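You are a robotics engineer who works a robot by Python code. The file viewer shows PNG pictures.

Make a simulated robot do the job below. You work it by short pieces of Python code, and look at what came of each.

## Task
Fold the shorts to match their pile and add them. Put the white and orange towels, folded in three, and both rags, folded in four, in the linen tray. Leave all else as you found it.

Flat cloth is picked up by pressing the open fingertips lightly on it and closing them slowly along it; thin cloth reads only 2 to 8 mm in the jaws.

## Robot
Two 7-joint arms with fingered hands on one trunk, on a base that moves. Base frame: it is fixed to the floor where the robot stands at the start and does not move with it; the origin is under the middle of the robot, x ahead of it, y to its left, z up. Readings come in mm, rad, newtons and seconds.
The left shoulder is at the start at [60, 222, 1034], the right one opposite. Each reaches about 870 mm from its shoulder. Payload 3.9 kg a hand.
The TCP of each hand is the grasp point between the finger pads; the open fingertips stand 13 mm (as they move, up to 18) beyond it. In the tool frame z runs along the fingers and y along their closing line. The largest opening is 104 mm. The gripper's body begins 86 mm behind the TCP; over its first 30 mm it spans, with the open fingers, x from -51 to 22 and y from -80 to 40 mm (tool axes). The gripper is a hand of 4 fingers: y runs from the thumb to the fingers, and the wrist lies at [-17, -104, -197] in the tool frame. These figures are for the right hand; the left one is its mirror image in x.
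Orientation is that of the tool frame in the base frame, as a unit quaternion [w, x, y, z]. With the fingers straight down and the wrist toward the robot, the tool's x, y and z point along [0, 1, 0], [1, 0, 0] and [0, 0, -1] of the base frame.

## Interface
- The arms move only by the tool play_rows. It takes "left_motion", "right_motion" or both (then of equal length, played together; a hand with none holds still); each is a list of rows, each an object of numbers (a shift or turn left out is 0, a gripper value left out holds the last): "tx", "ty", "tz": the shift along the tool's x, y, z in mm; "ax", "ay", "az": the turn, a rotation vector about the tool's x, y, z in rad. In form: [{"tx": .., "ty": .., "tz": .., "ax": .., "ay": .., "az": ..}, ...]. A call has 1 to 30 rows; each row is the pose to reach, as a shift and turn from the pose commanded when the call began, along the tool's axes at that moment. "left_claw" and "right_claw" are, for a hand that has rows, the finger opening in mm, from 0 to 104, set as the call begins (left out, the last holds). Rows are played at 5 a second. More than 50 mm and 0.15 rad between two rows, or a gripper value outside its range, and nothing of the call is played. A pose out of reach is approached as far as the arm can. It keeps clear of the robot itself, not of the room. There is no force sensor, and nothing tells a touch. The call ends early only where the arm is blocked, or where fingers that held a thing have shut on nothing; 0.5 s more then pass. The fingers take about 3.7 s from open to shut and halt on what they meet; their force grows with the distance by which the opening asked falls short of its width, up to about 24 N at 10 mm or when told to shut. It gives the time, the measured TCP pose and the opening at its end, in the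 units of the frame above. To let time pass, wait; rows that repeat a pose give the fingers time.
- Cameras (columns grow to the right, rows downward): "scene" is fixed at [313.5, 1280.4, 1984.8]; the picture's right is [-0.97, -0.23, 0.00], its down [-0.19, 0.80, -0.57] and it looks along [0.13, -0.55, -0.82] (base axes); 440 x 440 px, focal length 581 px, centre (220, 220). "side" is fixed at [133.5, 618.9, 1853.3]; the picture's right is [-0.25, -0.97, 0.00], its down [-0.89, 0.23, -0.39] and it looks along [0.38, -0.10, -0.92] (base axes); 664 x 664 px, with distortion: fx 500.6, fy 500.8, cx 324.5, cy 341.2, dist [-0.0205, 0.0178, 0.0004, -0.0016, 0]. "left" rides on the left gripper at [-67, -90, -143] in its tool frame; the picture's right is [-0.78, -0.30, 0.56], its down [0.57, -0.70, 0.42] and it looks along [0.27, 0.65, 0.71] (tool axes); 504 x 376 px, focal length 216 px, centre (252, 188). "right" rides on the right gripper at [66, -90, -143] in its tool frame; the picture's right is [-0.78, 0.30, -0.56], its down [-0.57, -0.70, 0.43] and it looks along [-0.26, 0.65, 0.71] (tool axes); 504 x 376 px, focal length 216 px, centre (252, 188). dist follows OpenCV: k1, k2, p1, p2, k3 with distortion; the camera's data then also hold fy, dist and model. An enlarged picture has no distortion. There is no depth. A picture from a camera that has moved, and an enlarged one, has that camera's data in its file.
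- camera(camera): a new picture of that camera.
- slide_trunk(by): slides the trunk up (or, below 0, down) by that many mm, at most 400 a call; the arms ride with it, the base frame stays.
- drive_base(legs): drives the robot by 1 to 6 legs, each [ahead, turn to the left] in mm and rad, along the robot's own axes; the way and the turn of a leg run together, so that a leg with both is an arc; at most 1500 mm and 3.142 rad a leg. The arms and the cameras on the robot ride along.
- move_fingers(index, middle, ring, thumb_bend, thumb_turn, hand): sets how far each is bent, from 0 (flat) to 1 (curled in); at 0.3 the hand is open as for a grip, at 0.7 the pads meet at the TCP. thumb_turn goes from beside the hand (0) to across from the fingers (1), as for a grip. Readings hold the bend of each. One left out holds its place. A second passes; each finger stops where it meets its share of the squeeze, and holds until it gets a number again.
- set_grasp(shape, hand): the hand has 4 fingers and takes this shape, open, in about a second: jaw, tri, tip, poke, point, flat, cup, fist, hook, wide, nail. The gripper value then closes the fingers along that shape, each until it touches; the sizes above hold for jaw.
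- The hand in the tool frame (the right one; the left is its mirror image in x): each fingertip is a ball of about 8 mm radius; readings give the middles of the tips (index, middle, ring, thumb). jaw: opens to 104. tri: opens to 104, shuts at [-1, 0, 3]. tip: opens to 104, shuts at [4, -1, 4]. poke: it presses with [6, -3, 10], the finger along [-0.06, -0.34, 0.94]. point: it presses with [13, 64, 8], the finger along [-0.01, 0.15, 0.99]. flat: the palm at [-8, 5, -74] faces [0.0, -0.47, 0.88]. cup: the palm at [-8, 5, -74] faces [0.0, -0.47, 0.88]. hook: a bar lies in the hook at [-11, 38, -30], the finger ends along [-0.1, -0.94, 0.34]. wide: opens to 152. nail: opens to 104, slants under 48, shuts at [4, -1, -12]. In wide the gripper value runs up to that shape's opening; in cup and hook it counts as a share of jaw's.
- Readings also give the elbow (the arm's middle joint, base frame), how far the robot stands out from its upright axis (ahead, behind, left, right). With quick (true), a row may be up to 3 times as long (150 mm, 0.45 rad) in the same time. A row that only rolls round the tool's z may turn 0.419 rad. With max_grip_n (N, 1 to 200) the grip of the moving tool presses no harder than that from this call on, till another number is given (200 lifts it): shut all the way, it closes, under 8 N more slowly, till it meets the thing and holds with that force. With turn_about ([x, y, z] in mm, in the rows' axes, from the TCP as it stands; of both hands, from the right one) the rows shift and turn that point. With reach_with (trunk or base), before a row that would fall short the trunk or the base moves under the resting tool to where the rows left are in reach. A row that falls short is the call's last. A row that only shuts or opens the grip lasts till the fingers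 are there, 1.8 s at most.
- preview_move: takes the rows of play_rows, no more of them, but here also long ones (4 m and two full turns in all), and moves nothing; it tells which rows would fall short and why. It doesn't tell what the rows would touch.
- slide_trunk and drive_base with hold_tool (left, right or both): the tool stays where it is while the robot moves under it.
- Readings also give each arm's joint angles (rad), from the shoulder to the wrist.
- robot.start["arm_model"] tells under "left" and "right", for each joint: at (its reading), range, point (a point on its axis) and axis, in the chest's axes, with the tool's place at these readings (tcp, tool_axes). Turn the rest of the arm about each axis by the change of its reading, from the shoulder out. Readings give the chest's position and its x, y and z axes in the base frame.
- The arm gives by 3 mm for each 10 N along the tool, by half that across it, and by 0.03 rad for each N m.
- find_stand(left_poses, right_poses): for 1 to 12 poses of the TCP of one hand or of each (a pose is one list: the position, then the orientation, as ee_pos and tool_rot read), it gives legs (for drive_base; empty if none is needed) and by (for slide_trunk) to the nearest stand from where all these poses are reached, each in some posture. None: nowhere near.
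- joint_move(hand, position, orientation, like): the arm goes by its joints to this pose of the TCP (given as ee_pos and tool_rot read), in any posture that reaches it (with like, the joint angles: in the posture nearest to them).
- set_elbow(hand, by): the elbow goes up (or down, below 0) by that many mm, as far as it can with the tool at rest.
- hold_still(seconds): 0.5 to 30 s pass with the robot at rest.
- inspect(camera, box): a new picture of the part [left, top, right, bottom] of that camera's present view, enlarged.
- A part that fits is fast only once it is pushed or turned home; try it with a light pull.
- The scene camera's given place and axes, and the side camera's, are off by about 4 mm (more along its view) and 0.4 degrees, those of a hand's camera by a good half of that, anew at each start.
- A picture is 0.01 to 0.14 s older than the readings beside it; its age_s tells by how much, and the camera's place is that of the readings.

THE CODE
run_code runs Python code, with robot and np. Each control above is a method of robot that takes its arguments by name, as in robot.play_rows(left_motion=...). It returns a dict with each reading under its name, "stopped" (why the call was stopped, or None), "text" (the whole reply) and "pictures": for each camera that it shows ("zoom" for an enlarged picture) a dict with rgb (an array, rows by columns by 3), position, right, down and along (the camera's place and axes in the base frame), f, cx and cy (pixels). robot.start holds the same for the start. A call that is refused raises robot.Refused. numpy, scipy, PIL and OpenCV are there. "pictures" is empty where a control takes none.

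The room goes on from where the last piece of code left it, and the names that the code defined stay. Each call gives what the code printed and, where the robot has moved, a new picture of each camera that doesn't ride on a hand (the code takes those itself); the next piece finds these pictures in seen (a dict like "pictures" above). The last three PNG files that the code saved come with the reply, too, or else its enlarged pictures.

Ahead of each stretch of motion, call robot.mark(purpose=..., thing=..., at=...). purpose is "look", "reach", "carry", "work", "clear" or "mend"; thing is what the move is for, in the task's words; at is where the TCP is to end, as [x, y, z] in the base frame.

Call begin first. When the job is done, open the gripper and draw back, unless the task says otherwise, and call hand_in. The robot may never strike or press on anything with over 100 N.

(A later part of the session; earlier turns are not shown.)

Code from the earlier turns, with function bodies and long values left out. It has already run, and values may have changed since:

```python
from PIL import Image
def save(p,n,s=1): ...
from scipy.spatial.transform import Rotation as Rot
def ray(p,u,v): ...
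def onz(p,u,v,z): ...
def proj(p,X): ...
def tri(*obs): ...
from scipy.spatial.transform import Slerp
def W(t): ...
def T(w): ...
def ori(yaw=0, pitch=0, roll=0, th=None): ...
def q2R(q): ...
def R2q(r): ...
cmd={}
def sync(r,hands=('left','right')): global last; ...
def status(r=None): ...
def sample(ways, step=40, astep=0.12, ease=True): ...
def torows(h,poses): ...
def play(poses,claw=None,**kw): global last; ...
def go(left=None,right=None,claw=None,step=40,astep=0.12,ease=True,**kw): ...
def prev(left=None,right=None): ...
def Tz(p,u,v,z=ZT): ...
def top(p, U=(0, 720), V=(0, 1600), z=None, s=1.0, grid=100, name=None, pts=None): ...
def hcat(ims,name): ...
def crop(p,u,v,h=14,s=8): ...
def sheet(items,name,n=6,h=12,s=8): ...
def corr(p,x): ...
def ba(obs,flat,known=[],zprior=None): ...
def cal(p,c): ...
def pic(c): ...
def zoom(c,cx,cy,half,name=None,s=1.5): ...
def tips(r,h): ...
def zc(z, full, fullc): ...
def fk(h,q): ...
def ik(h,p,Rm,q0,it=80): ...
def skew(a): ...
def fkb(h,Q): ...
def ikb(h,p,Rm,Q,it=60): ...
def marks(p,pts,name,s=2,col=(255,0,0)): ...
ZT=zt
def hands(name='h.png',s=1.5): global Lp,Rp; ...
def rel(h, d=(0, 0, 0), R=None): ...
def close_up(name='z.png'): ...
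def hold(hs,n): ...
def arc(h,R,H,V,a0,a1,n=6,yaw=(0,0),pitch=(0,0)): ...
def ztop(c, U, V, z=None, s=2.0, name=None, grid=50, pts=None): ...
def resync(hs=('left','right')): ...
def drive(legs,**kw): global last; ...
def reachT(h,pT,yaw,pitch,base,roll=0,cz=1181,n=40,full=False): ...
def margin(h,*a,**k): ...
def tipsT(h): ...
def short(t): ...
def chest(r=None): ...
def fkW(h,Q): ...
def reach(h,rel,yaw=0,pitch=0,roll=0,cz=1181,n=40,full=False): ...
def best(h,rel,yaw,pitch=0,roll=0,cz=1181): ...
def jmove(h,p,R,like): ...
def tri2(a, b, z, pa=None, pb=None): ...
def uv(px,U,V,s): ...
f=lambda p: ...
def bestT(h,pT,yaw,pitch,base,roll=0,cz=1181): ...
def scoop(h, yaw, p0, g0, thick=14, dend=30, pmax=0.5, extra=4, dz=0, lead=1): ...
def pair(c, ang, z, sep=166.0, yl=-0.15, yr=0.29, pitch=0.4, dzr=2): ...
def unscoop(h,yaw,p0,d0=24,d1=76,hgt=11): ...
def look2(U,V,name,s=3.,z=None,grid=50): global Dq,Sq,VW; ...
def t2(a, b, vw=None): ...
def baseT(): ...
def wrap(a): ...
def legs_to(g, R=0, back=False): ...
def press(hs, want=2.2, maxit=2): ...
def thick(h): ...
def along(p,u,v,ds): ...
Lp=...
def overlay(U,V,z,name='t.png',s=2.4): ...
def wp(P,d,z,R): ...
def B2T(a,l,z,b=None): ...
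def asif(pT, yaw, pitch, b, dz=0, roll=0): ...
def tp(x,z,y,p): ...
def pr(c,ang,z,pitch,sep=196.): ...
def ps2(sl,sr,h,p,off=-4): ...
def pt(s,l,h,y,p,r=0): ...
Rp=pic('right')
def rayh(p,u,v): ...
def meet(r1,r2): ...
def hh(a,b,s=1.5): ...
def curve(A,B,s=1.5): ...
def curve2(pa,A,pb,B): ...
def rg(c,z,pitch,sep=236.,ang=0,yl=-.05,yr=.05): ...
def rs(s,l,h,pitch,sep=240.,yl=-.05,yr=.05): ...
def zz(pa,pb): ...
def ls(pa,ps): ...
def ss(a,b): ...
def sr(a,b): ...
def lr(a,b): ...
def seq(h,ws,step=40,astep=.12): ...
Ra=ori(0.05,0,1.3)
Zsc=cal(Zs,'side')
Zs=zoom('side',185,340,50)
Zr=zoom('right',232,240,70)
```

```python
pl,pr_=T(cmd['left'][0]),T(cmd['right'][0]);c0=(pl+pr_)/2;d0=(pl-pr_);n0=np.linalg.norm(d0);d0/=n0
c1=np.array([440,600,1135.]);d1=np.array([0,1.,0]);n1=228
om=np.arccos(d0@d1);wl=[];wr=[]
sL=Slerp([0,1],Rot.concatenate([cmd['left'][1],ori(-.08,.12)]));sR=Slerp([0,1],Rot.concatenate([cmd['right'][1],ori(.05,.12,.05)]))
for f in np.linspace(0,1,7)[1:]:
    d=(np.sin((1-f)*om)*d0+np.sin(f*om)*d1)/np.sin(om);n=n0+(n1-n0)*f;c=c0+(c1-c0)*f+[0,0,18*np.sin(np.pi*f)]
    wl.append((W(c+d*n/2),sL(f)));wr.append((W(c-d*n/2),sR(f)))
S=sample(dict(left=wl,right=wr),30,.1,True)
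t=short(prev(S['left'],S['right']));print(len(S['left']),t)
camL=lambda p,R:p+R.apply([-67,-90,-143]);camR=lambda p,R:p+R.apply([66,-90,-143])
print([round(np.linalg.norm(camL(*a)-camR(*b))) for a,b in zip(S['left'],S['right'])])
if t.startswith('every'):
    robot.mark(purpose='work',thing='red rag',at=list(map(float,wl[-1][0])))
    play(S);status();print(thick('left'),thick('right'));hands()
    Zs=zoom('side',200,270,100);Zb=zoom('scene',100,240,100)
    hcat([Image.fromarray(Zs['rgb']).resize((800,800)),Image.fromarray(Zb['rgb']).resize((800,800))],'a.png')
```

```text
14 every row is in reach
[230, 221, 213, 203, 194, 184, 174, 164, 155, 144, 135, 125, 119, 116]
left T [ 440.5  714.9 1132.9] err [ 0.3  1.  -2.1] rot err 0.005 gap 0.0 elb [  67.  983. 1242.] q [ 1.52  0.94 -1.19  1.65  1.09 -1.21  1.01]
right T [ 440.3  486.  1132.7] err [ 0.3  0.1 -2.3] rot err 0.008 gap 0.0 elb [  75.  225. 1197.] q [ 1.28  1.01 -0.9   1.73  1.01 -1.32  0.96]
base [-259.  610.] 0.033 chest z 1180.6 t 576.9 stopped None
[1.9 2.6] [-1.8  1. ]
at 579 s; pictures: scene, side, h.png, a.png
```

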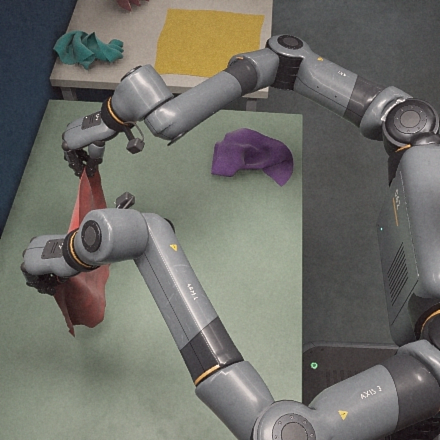

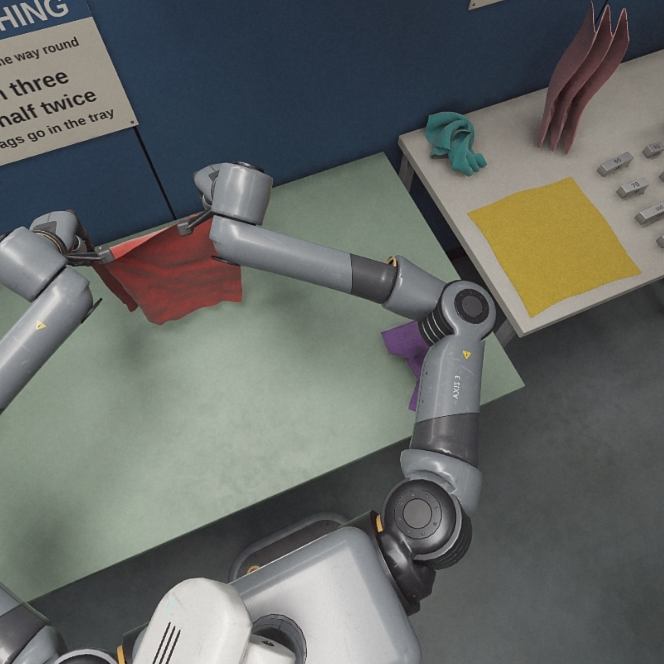

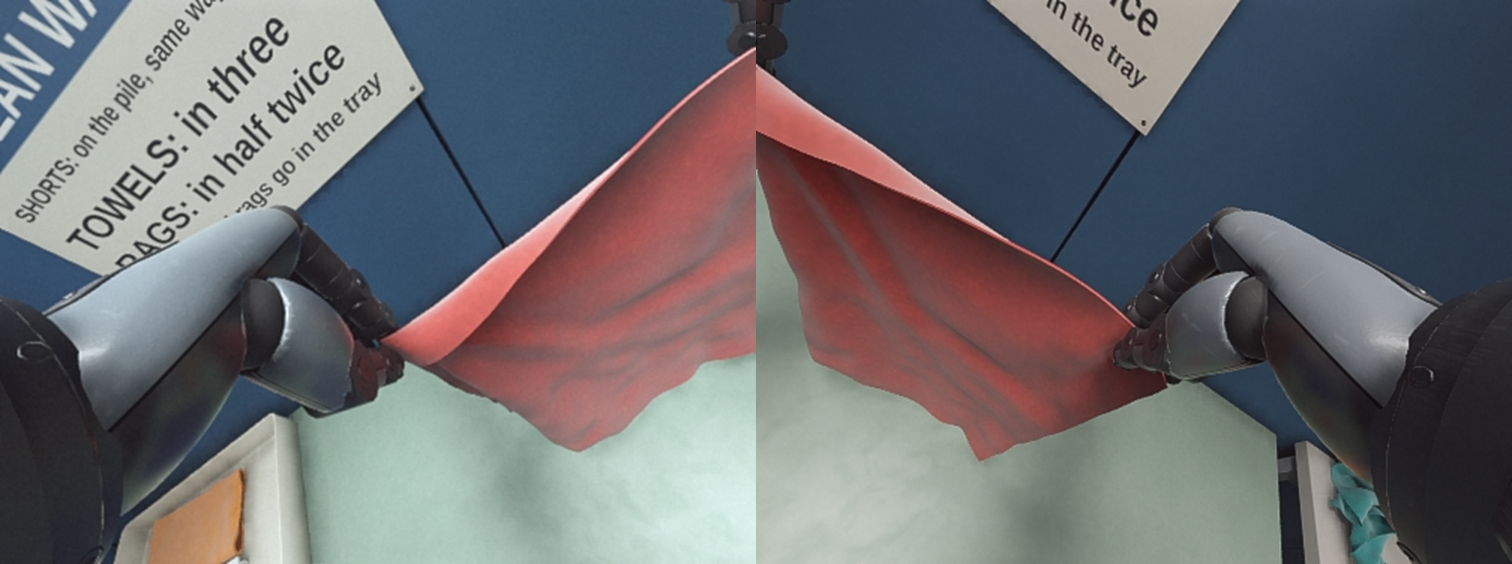

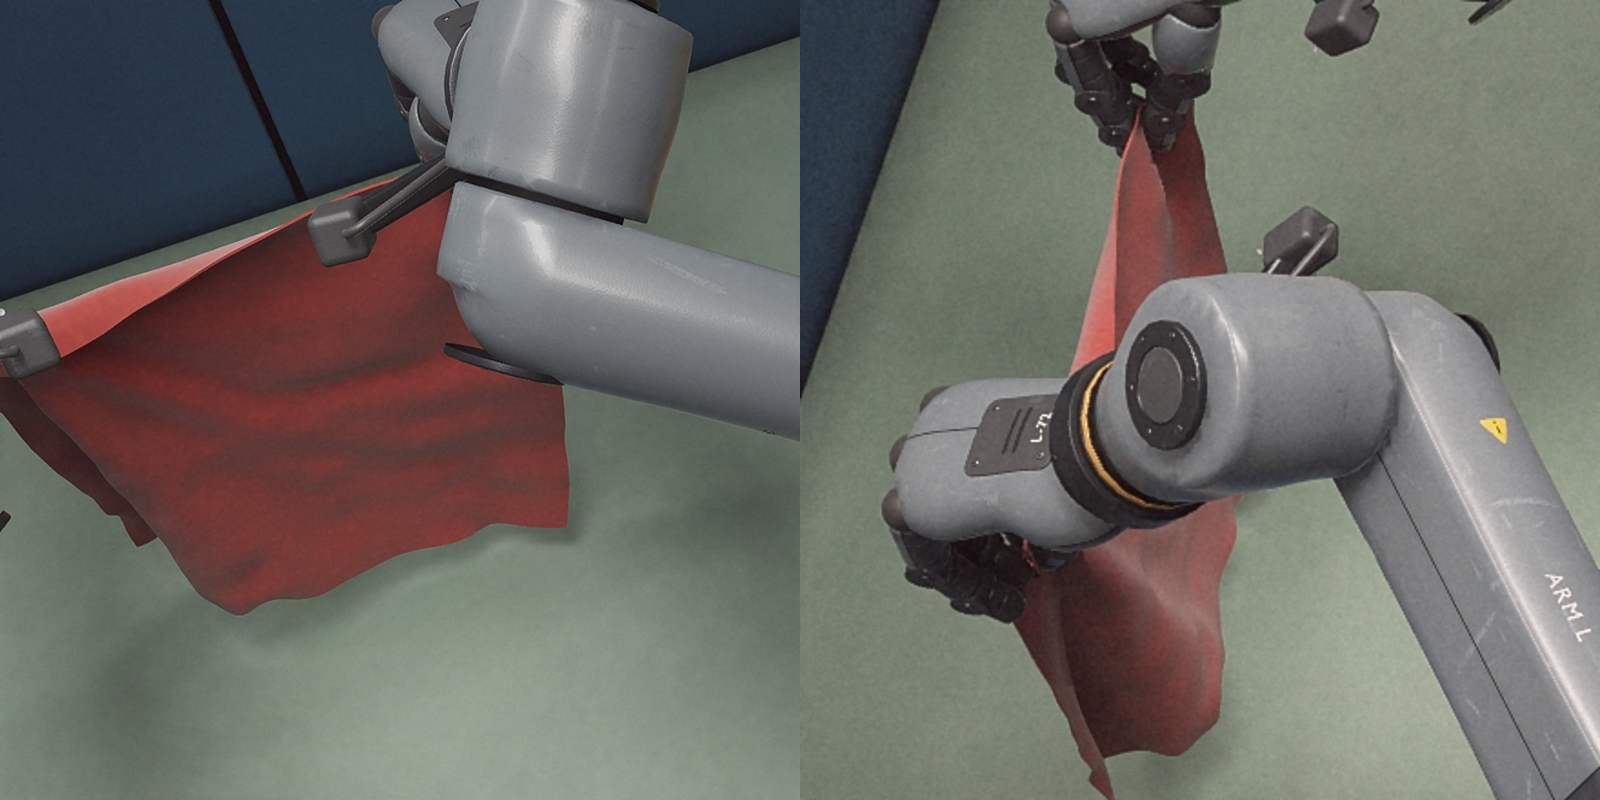

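```python
close_up('z.png')
Zs=zoom('side',170,285,75);Zb=zoom('scene',85,290,55)
hcat([Image.fromarray(Zs['rgb']).resize((996,996),Image.LANCZOS),Image.fromarray(Zb['rgb']).resize((996,996),Image.LANCZOS)],'a.png')
Zsc=cal(Zs,'side');Zbc=cal(Zb,'scene')
```

```text
at 580 s; pictures: z.png, a.png
```

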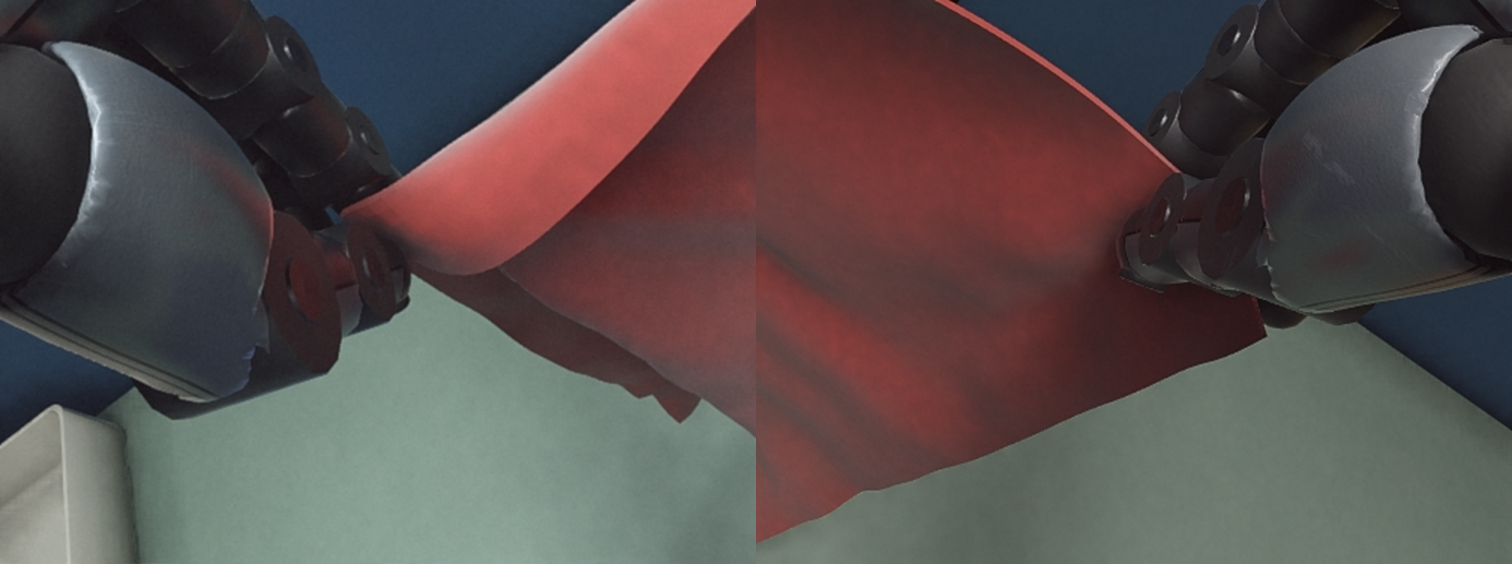

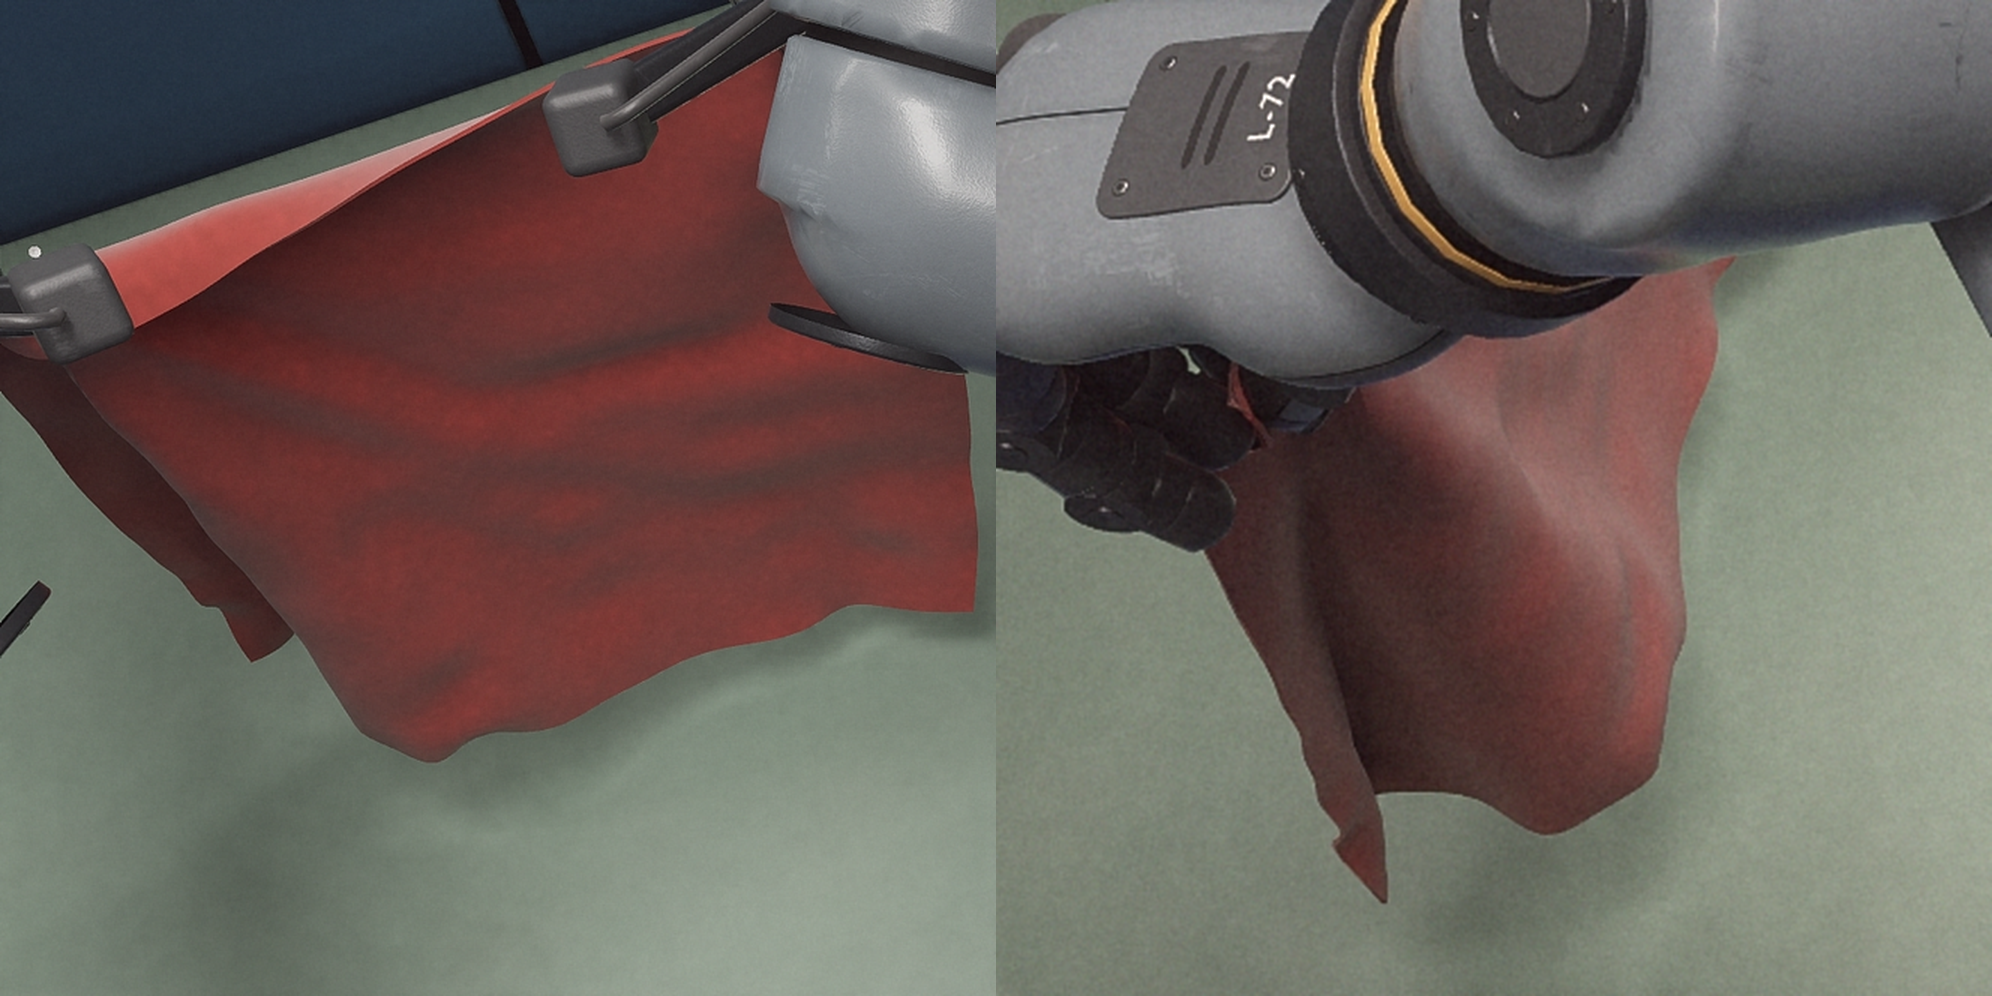

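```python
print('L10',ss((252,660),(1386,903)),'pleat front',ss((432,762),(1550,834)))
print('R10',hh((790,350),(980,460)) , [np.round(x,1) for x in (lambda m:(T(m[0]),m[1]))(meet(rayh(Zsc,974/1.5,610/1.5),rayh(Rp,(980-756)/1.5,460/1.5)))])
# right corner in the plane of the pinch
o,d=rayh(Rp,(1166-756)/1.5,385/1.5);n=cmd['right'][1].apply([0,1,0]);t=((cmd['right'][0]-o)@n)/(d@n);print('R0',T(o+t*d).round())
for px in [(1130,322),(1080,280),(1000,238),(900,195)]:
    o,d=rayh(Rp,(px[0]-756)/1.5,px[1]/1.5);t=((cmd['right'][0]-o)@n)/(d@n);print(T(o+t*d).round())
```

```text
L10 (array([464., 715., 894.]), np.float64(0.6)) pleat front (array([440., 677., 842.]), np.float64(9.7))
R10 (array([399., 506., 918.]), np.float64(17.4)) [array([431.2, 492.1, 818.7]), np.float64(3.7)]
R0 [ 444.  451. 1116.]
[ 437.  501. 1151.]
[ 435.  534. 1158.]
[ 434.  574. 1151.]
[ 433.  623. 1136.]
at 580 s; pictures: none, as the robot has not moved
```

```python
ws=[rg((432,602),1096,.08,240),rg((362,568),1059,.03,242),rg((285,548),1012,0,242)]
S=sample(dict(left=[w[0] for w in ws],right=[w[1] for w in ws]),24,.06,True)
t=short(prev(S['left'],S['right']));print(len(S['left']),t)
if t.startswith('every'):
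    robot.mark(purpose='work',thing='red rag',at=list(map(float,ws[-1][0][0])))
    play(S);status();print(thick('left'),thick('right'));hands()
    look2((230,520),(350,760),'l.png',s=2.2,z=ZT+3)
```

```text
11 every row is in reach
left T [ 285.9  669.7 1010.3] err [ 0.8  0.8 -1.7] rot err 0.005 gap 0.0 elb [  46. 1017. 1200.] q [ 1.32  1.02 -1.28  2.2   0.89 -1.37  1.45]
right T [ 284.9  428.2 1011.2] err [-0.3  1.2 -0.8] rot err 0.008 gap 0.0 elb [ -38.  131. 1192.] q [ 0.86  1.45 -0.86  2.35  0.96 -1.23  1.19]
base [-259.  610.] 0.033 chest z 1181.7 t 583.2 stopped None
[1.9 2.6] [-2.7  0.3]
at 583 s; pictures: scene, side, h.png, l.png
```

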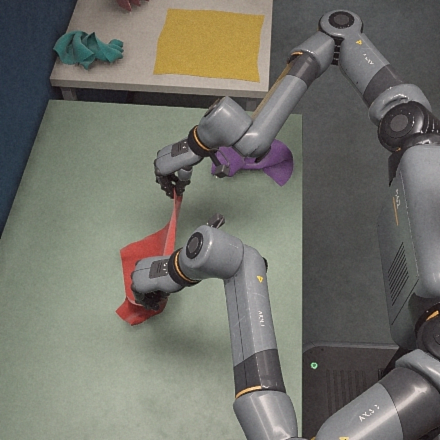

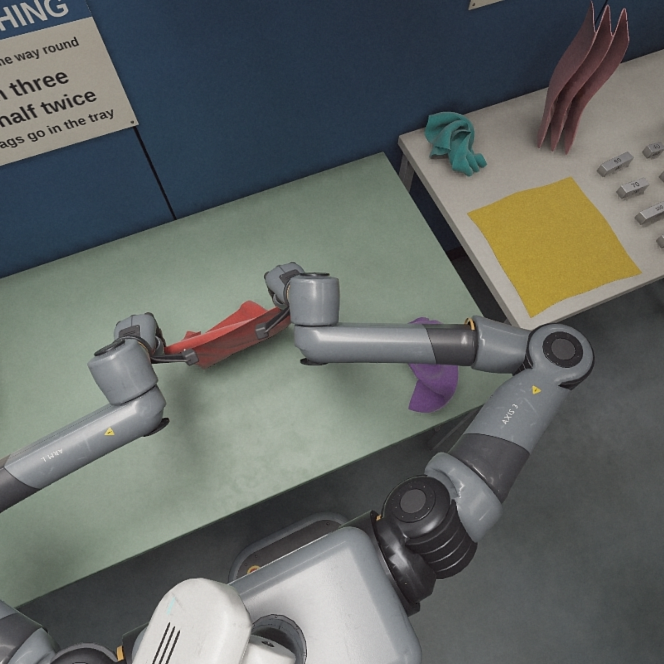

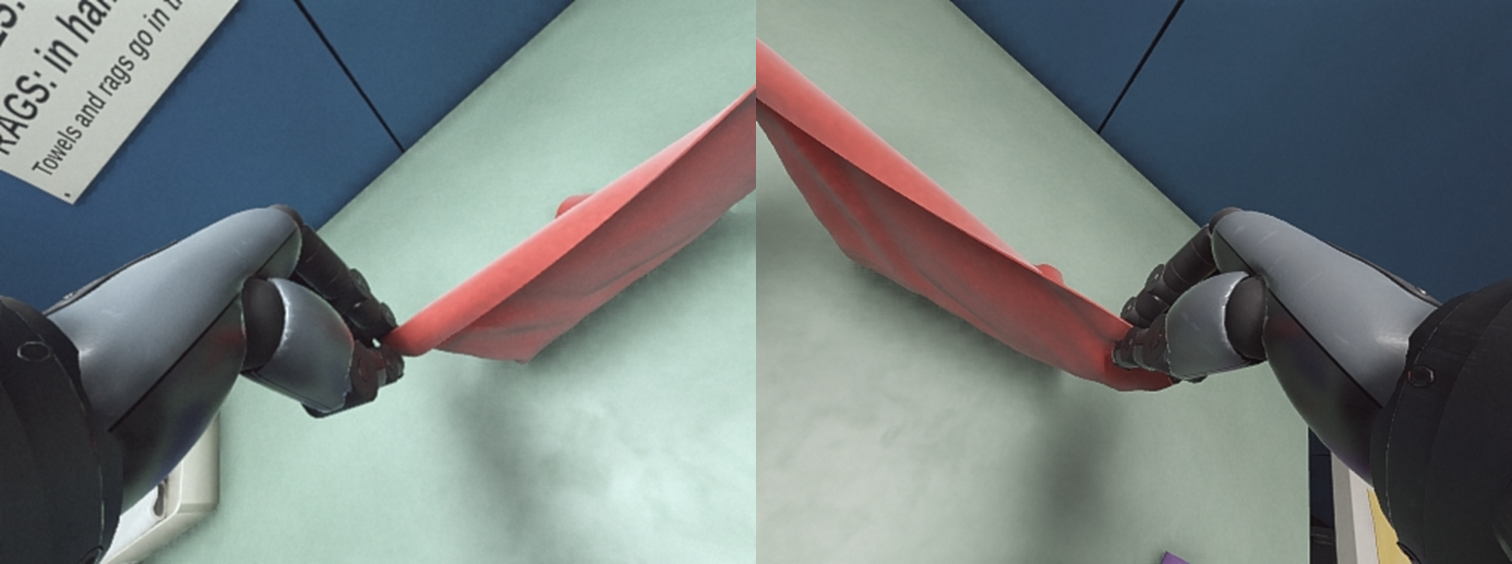

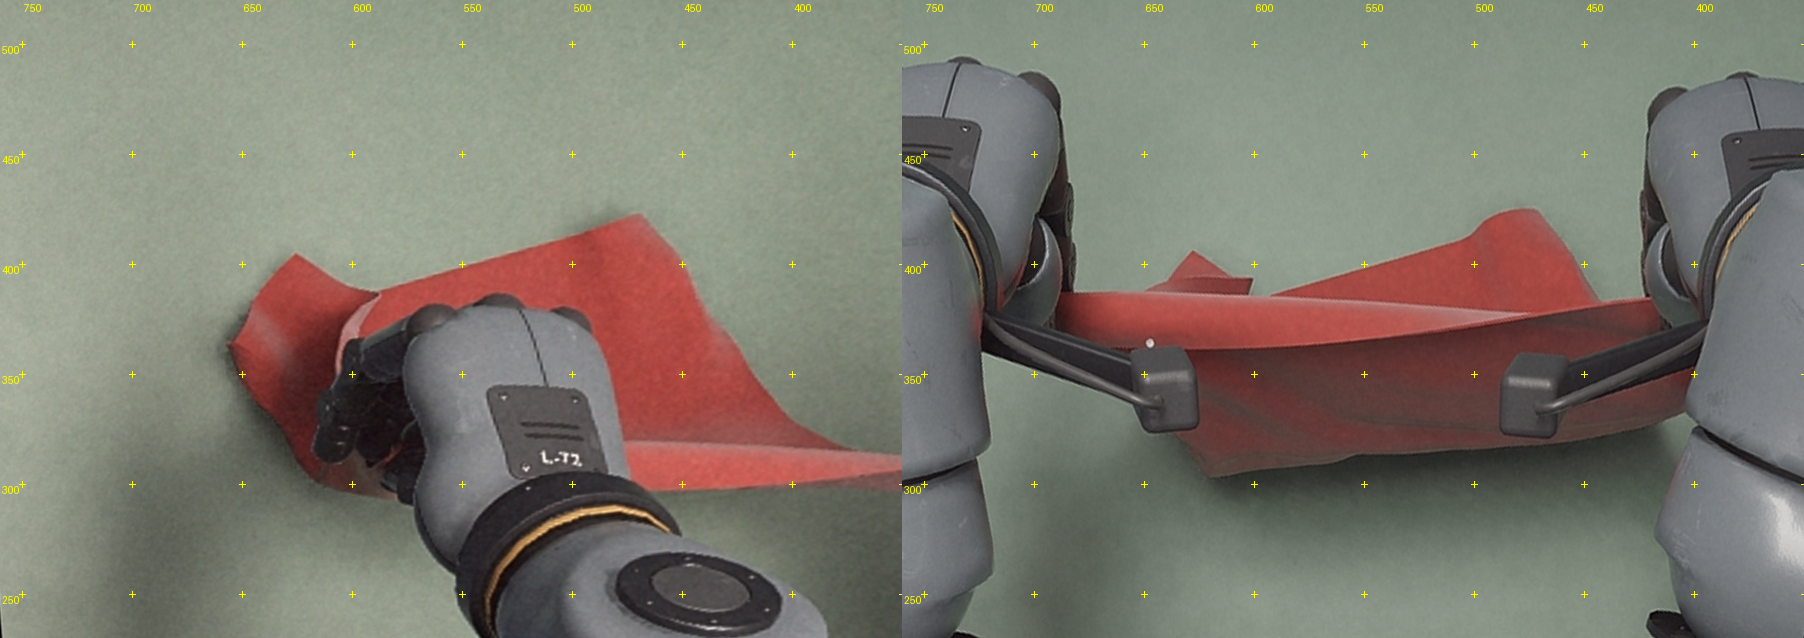

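```python
Zs=zoom('side',220,335,65);Zb=zoom('scene',150,275,58)
hcat([Image.fromarray(Zs['rgb']).resize((996,996),Image.LANCZOS),Image.fromarray(Zb['rgb']).resize((996,996),Image.LANCZOS)],'a.png')
Zsc=cal(Zs,'side');Zbc=cal(Zb,'scene');close_up('z.png')
```

```text
at 583 s; pictures: a.png, z.png
```

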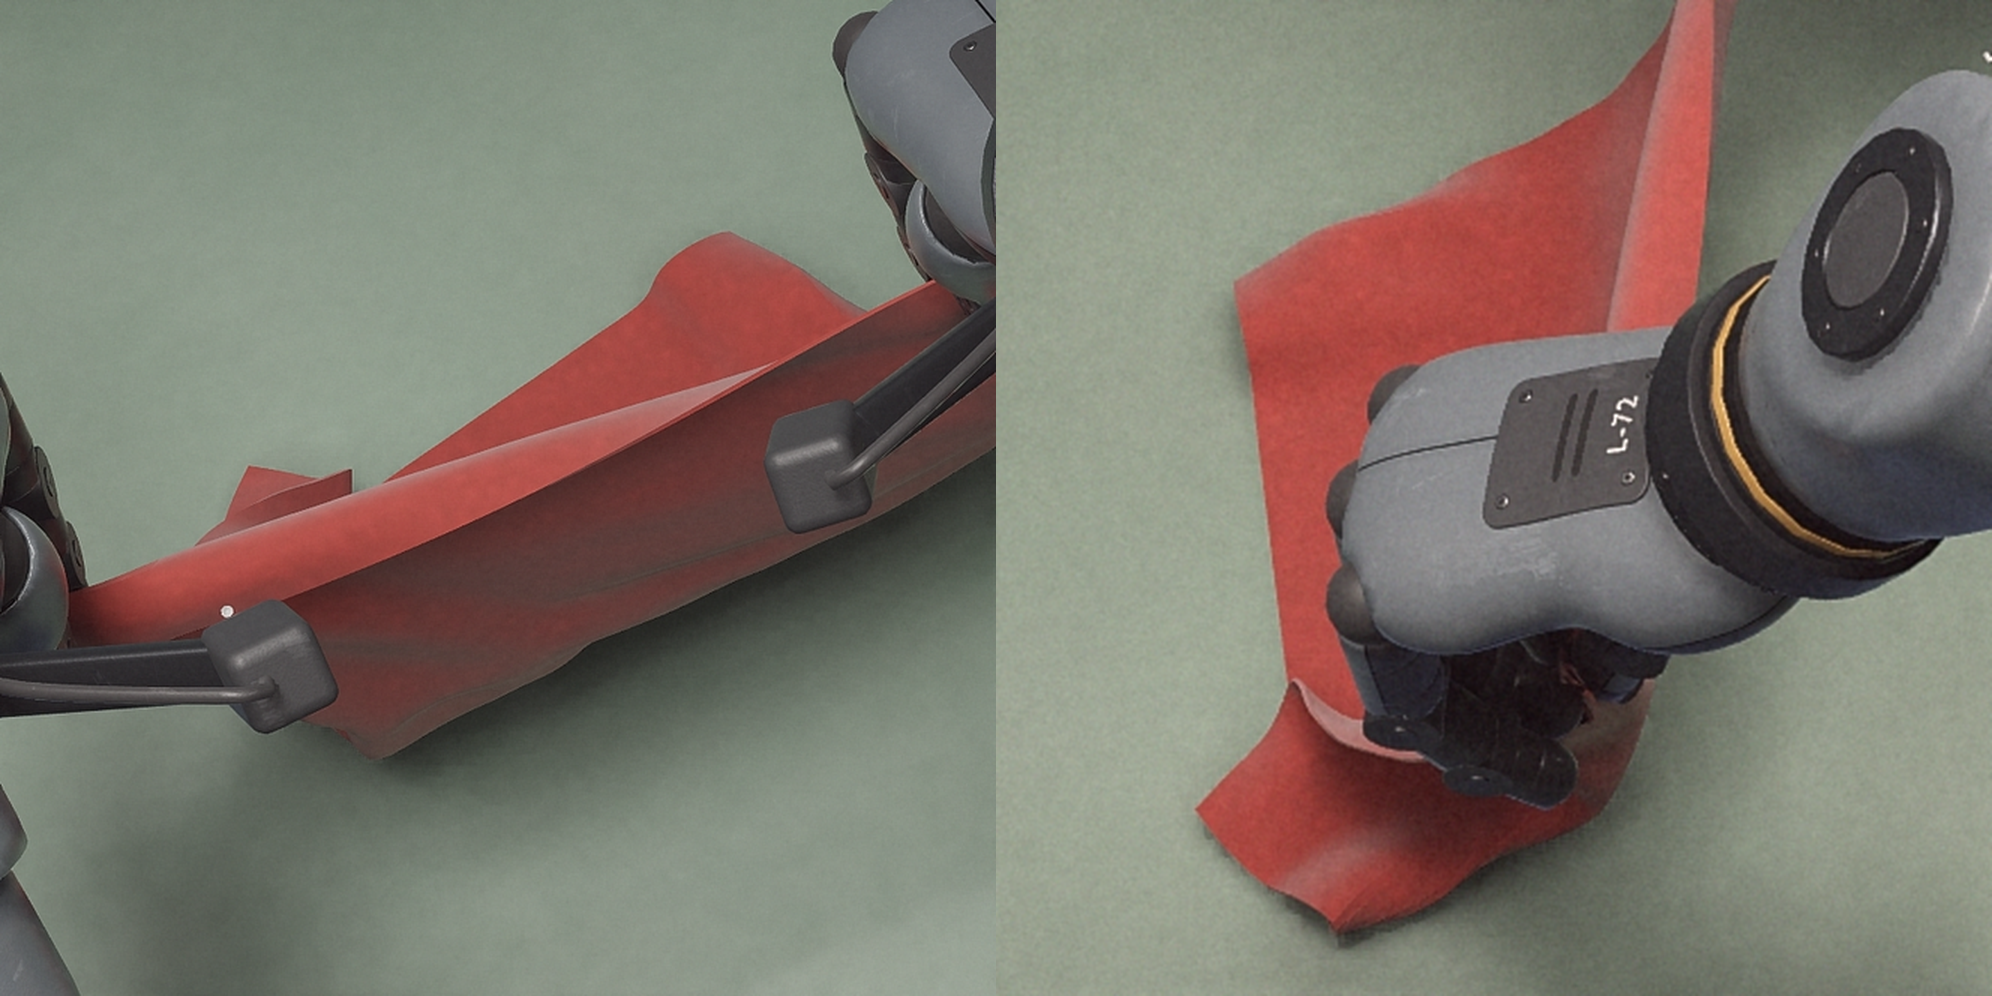

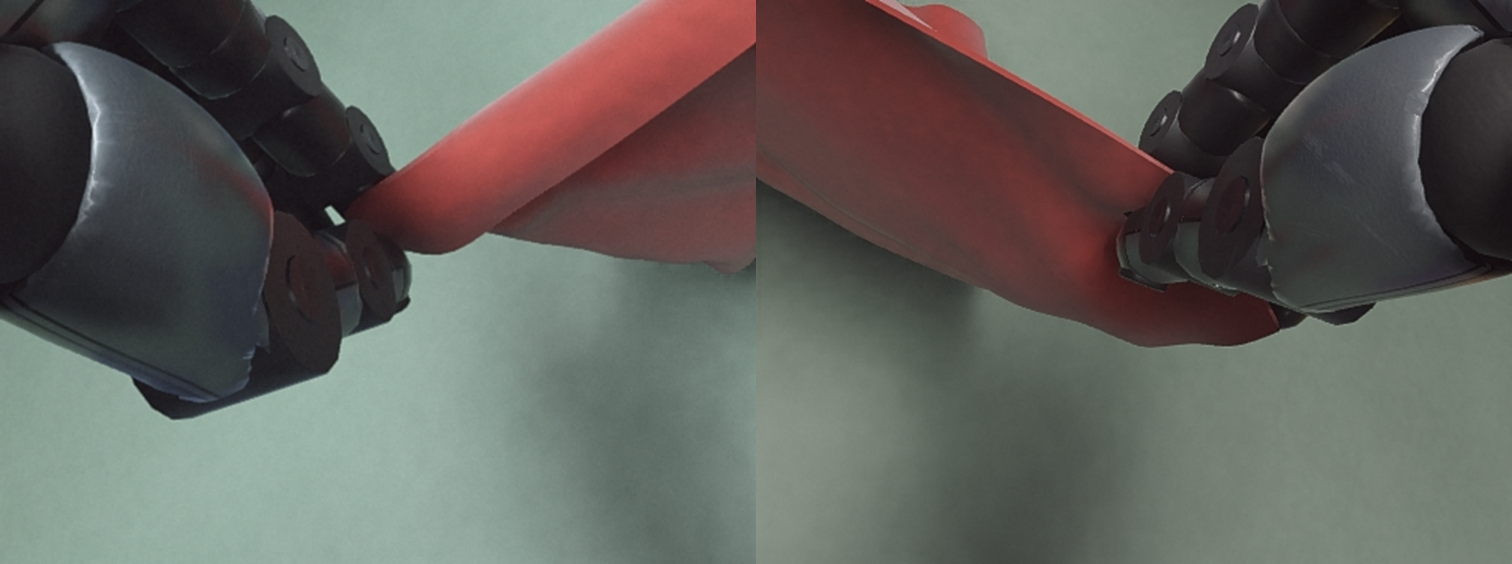

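```python
def rg2(c,z,pitch,sep=243.,ang=0,yl=-.1,yr=.1,rl=0.,rr=-.28,dzr=6):
    l=np.array([-np.sin(ang),np.cos(ang)])*sep/2
    return (W([c[0]+l[0],c[1]+l[1],z]),ori(ang+yl,pitch,rl)),(W([c[0]-l[0],c[1]-l[1],z+dzr]),ori(ang+yr,pitch,rr))
ws=[rg2((350,565),1085,.05,rr=-.15),rg2((430,590),1135,.12)]
S=sample(dict(left=[w[0] for w in ws],right=[w[1] for w in ws]),40,.08,True)
t=short(prev(S['left'],S['right']));print(len(S['left']),t)
print([round(np.linalg.norm(camL(*a)-camR(*b))) for a,b in zip(S['left'],S['right'])])
if t.startswith('every'):
    robot.mark(purpose='mend',thing='red rag',at=list(map(float,ws[-1][0][0])))
    play(S);last=robot.hold_still(seconds=1.);status();print(thick('left'),thick('right'));hands()
    Zs=zoom('side',180,280,75);Zb=zoom('scene',90,280,65)
    hcat([Image.fromarray(Zs['rgb']).resize((996,996),Image.LANCZOS),Image.fromarray(Zb['rgb']).resize((996,996),Image.LANCZOS)],'a.png')
    Zsc=cal(Zs,'side');Zbc=cal(Zb,'scene')
```

```text
7 every row is in reach
[116, 113, 110, 106, 101, 98, 97]
left T [ 430.4  712.1 1132.9] err [ 0.3  0.7 -2.1] rot err 0.006 gap 0.0 elb [  64.  987. 1243.] q [ 1.51  0.96 -1.18  1.69  1.1  -1.22  1.01]
right T [ 430.4  469.9 1139.8] err [ 0.2  1.5 -1.2] rot err 0.007 gap 0.0 elb [  84.  239. 1215.] q [ 1.37  0.98 -1.03  1.75  0.88 -1.5   0.86]
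base [-259.  610.] 0.033 chest z 1181.3 t 586.4 stopped None
[1.9 2.6] [-2.7  0.3]
at 589 s; pictures: scene, side, h.png, a.png
```

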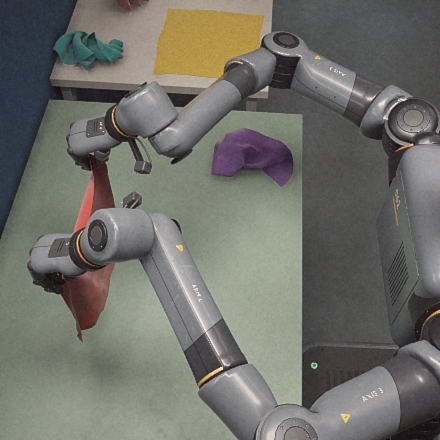

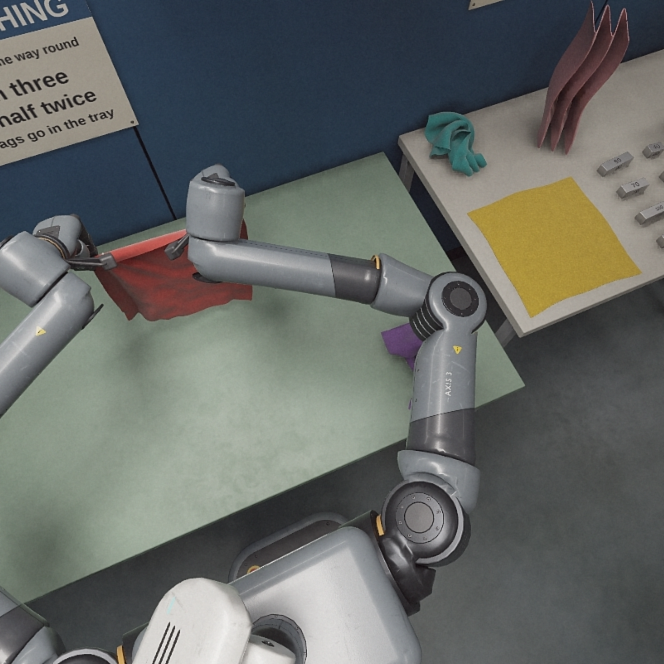

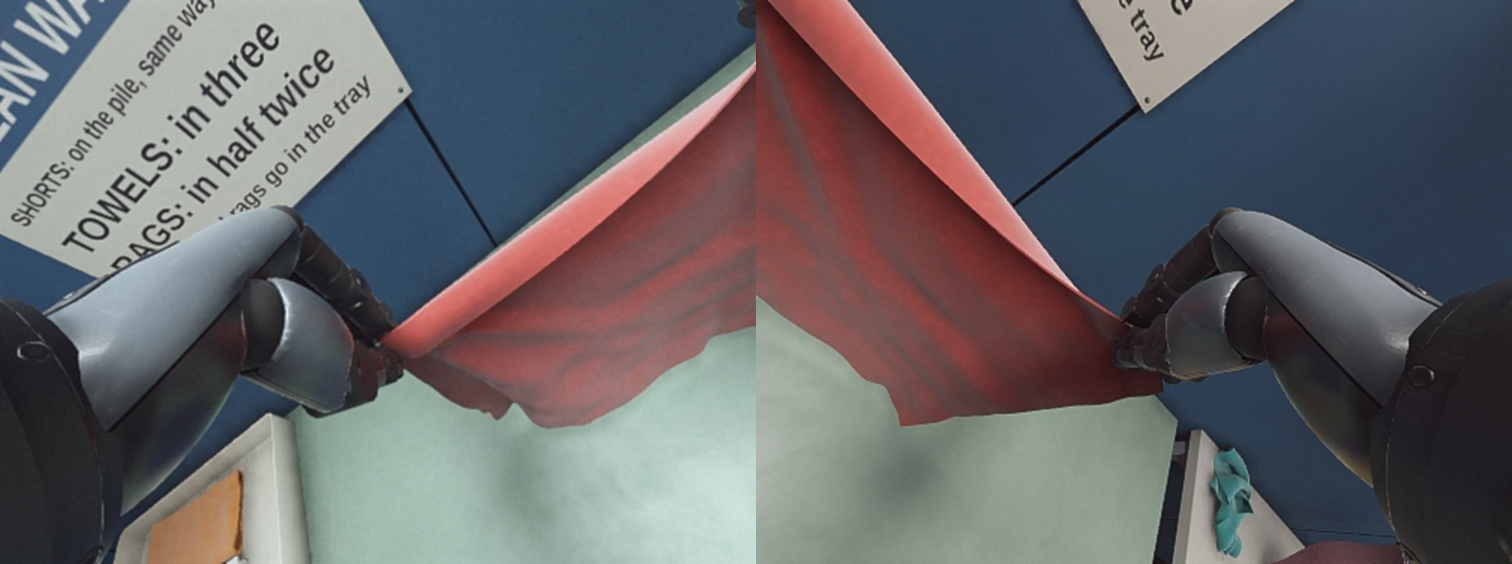

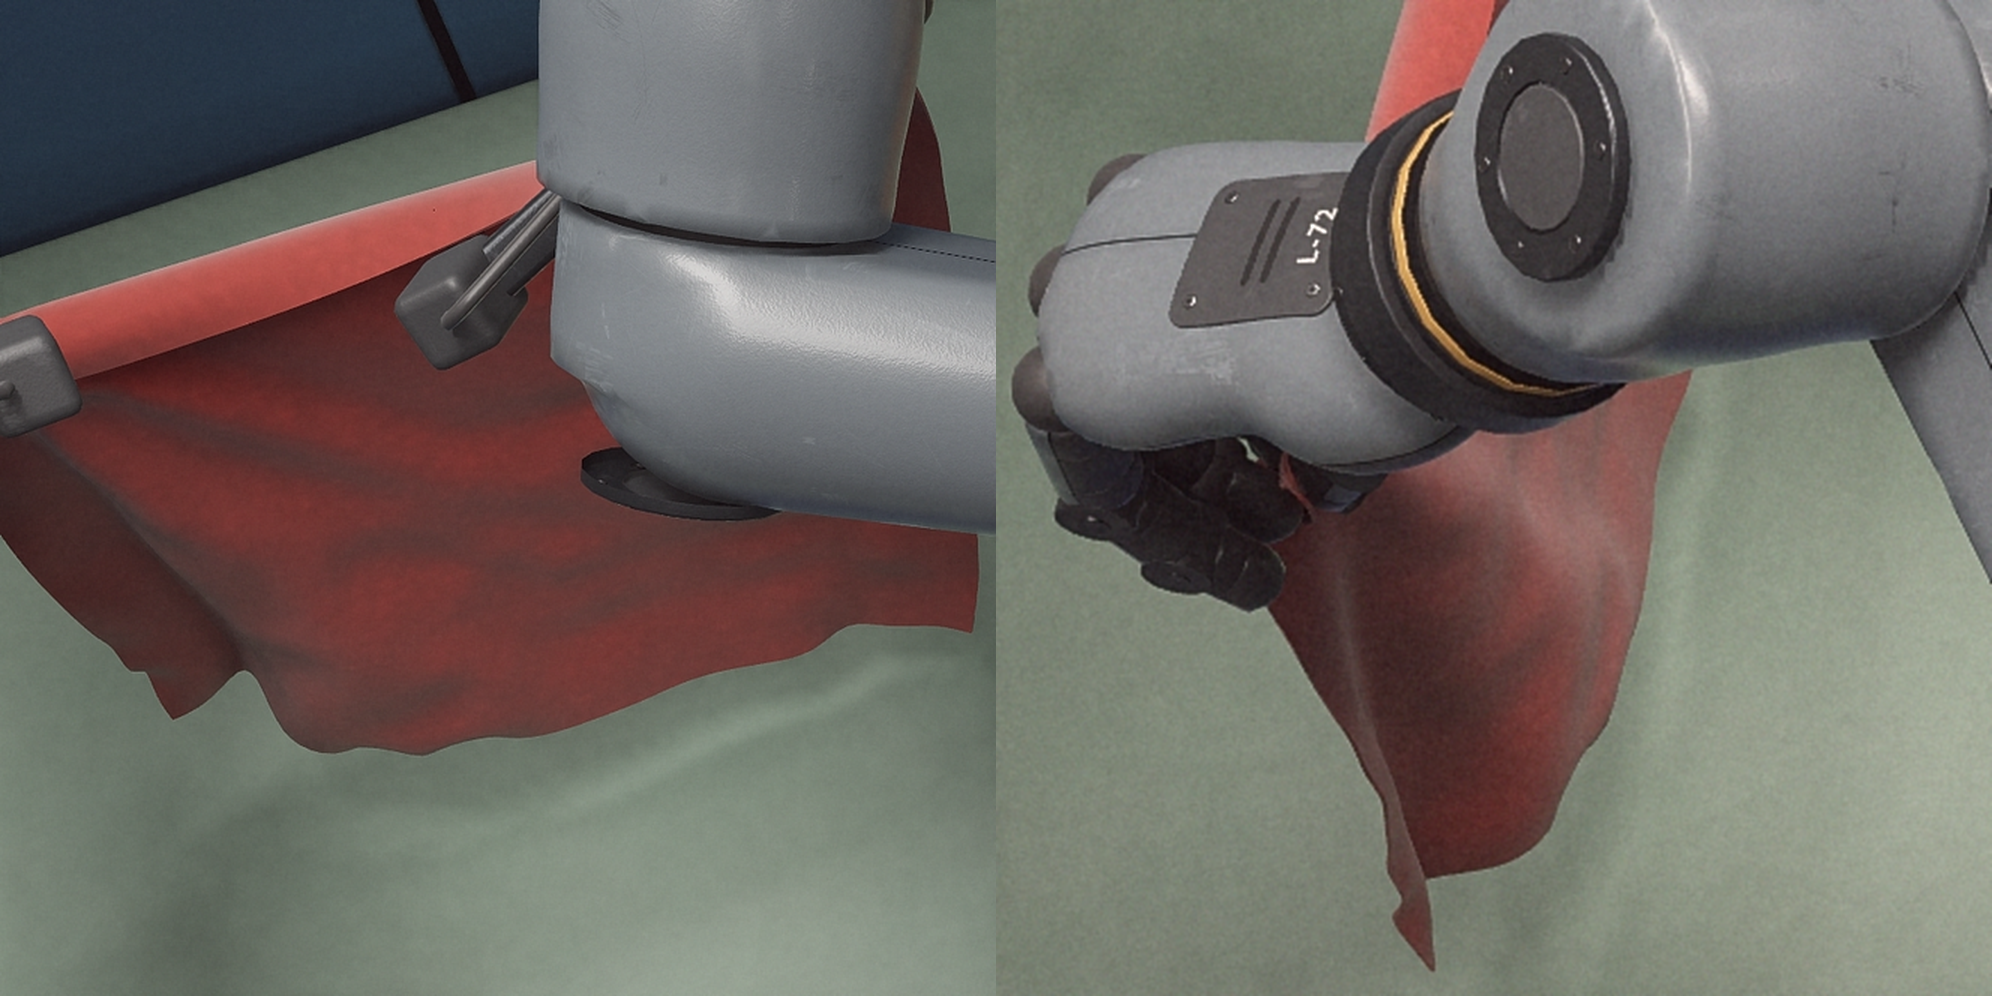

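```python
def sl(a,b):
    p,e=meet(rayh(Zsc,a[0]/1.5,a[1]/1.5),rayh(Lp,b[0]/1.5,b[1]/1.5));return T(p).round(0),round(e,1)
def bl(a,b):
    p,e=meet(rayh(Zbc,(a[0]-996)*440/996,a[1]*440/996),rayh(Lp,b[0]/1.5,b[1]/1.5));return T(p).round(0),round(e,1)
def br(a,b):
    p,e=meet(rayh(Zbc,(a[0]-996)*440/996,a[1]*440/996),rayh(Rp,(b[0]-756)/1.5,b[1]/1.5));return T(p).round(0),round(e,1)
print('L10',ss((174,718),(1434,970)),bl((1434,970),(497,420)))
print('valley',ss((243,670),(1428,878)),bl((1428,878),(514,402)))
print('bulge',ss((320,752),(1545,835)),ss((420,755),(1600,730)))
print('R10',[np.round(x,1) for x in (lambda m:(T(m[0]),m[1]))(meet(rayh(Zsc,973/1.5,632/1.5),rayh(Rp,(902-756)/1.5,425/1.5)))])
for z in (850,870,890):
    o,d=rayh(Zsc,973/1.5,632/1.5);print(z,T(o+d*(z-o[2])/d[2]).round())
```

```text
L10 (array([449., 723., 893.]), np.float64(15.1)) (array([452., 721., 881.]), np.float64(12.7))
valley (array([456., 698., 895.]), np.float64(15.9)) (array([460., 695., 879.]), np.float64(11.3))
bulge (array([427., 683., 887.]), np.float64(8.0)) (array([416., 652., 886.]), np.float64(3.2))
R10 [array([416.6, 468.9, 837.2]), np.float64(0.8)]
850 [410. 469. 850.]
870 [399. 470. 870.]
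890 [388. 471. 890.]
at 589 s; pictures: none, as the robot has not moved
```

```python
def q(c,zl,dz,pitch,rl=.1,rr=-.22): return rg2(c,zl,pitch,np.sqrt(244**2-dz**2),0,-.1,.12,rl,rr,dz)
ws=[q((455,665),1095,20,.12),q((450,640),1066,20,.12),q((425,580),1052,20,.1),q((385,545),1040,17,.06),q((325,530),1015,12,.02)]
S=sample(dict(left=[w[0] for w in ws],right=[w[1] for w in ws]),24,.06,True)
t=short(prev(S['left'],S['right']));print(len(S['left']),t)
print([round(np.linalg.norm(camL(*a)-camR(*b))) for a,b in zip(S['left'],S['right'])])
if t.startswith('every'):
    robot.mark(purpose='work',thing='red rag',at=list(map(float,ws[-1][0][0])))
    play(S);status();print(thick('left'),thick('right'));hands()
    look2((250,540),(350,760),'l.png',s=2.2,z=ZT+3)
```

```text
15 every row is in reach
[95, 93, 92, 91, 91, 91, 91, 91, 91, 90, 90, 89, 89, 89, 89]
left T [ 325.2  652.  1013.7] err [ 0.2  0.2 -1.3] rot err 0.009 gap 0.0 elb [  71.  981. 1201.] q [ 1.4   0.89 -1.31  2.02  0.88 -1.39  1.34]
right T [ 324.3  409.1 1025.3] err [-0.8  0.9 -1.7] rot err 0.009 gap 0.0 elb [  -8.  148. 1193.] q [ 1.02  1.36 -0.98  2.22  0.88 -1.34  1.01]
base [-259.  610.] 0.033 chest z 1180.2 t 592.4 stopped None
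[1.  1.8] [-2.7  0.3]
at 592 s; pictures: scene, side, h.png, l.png
```

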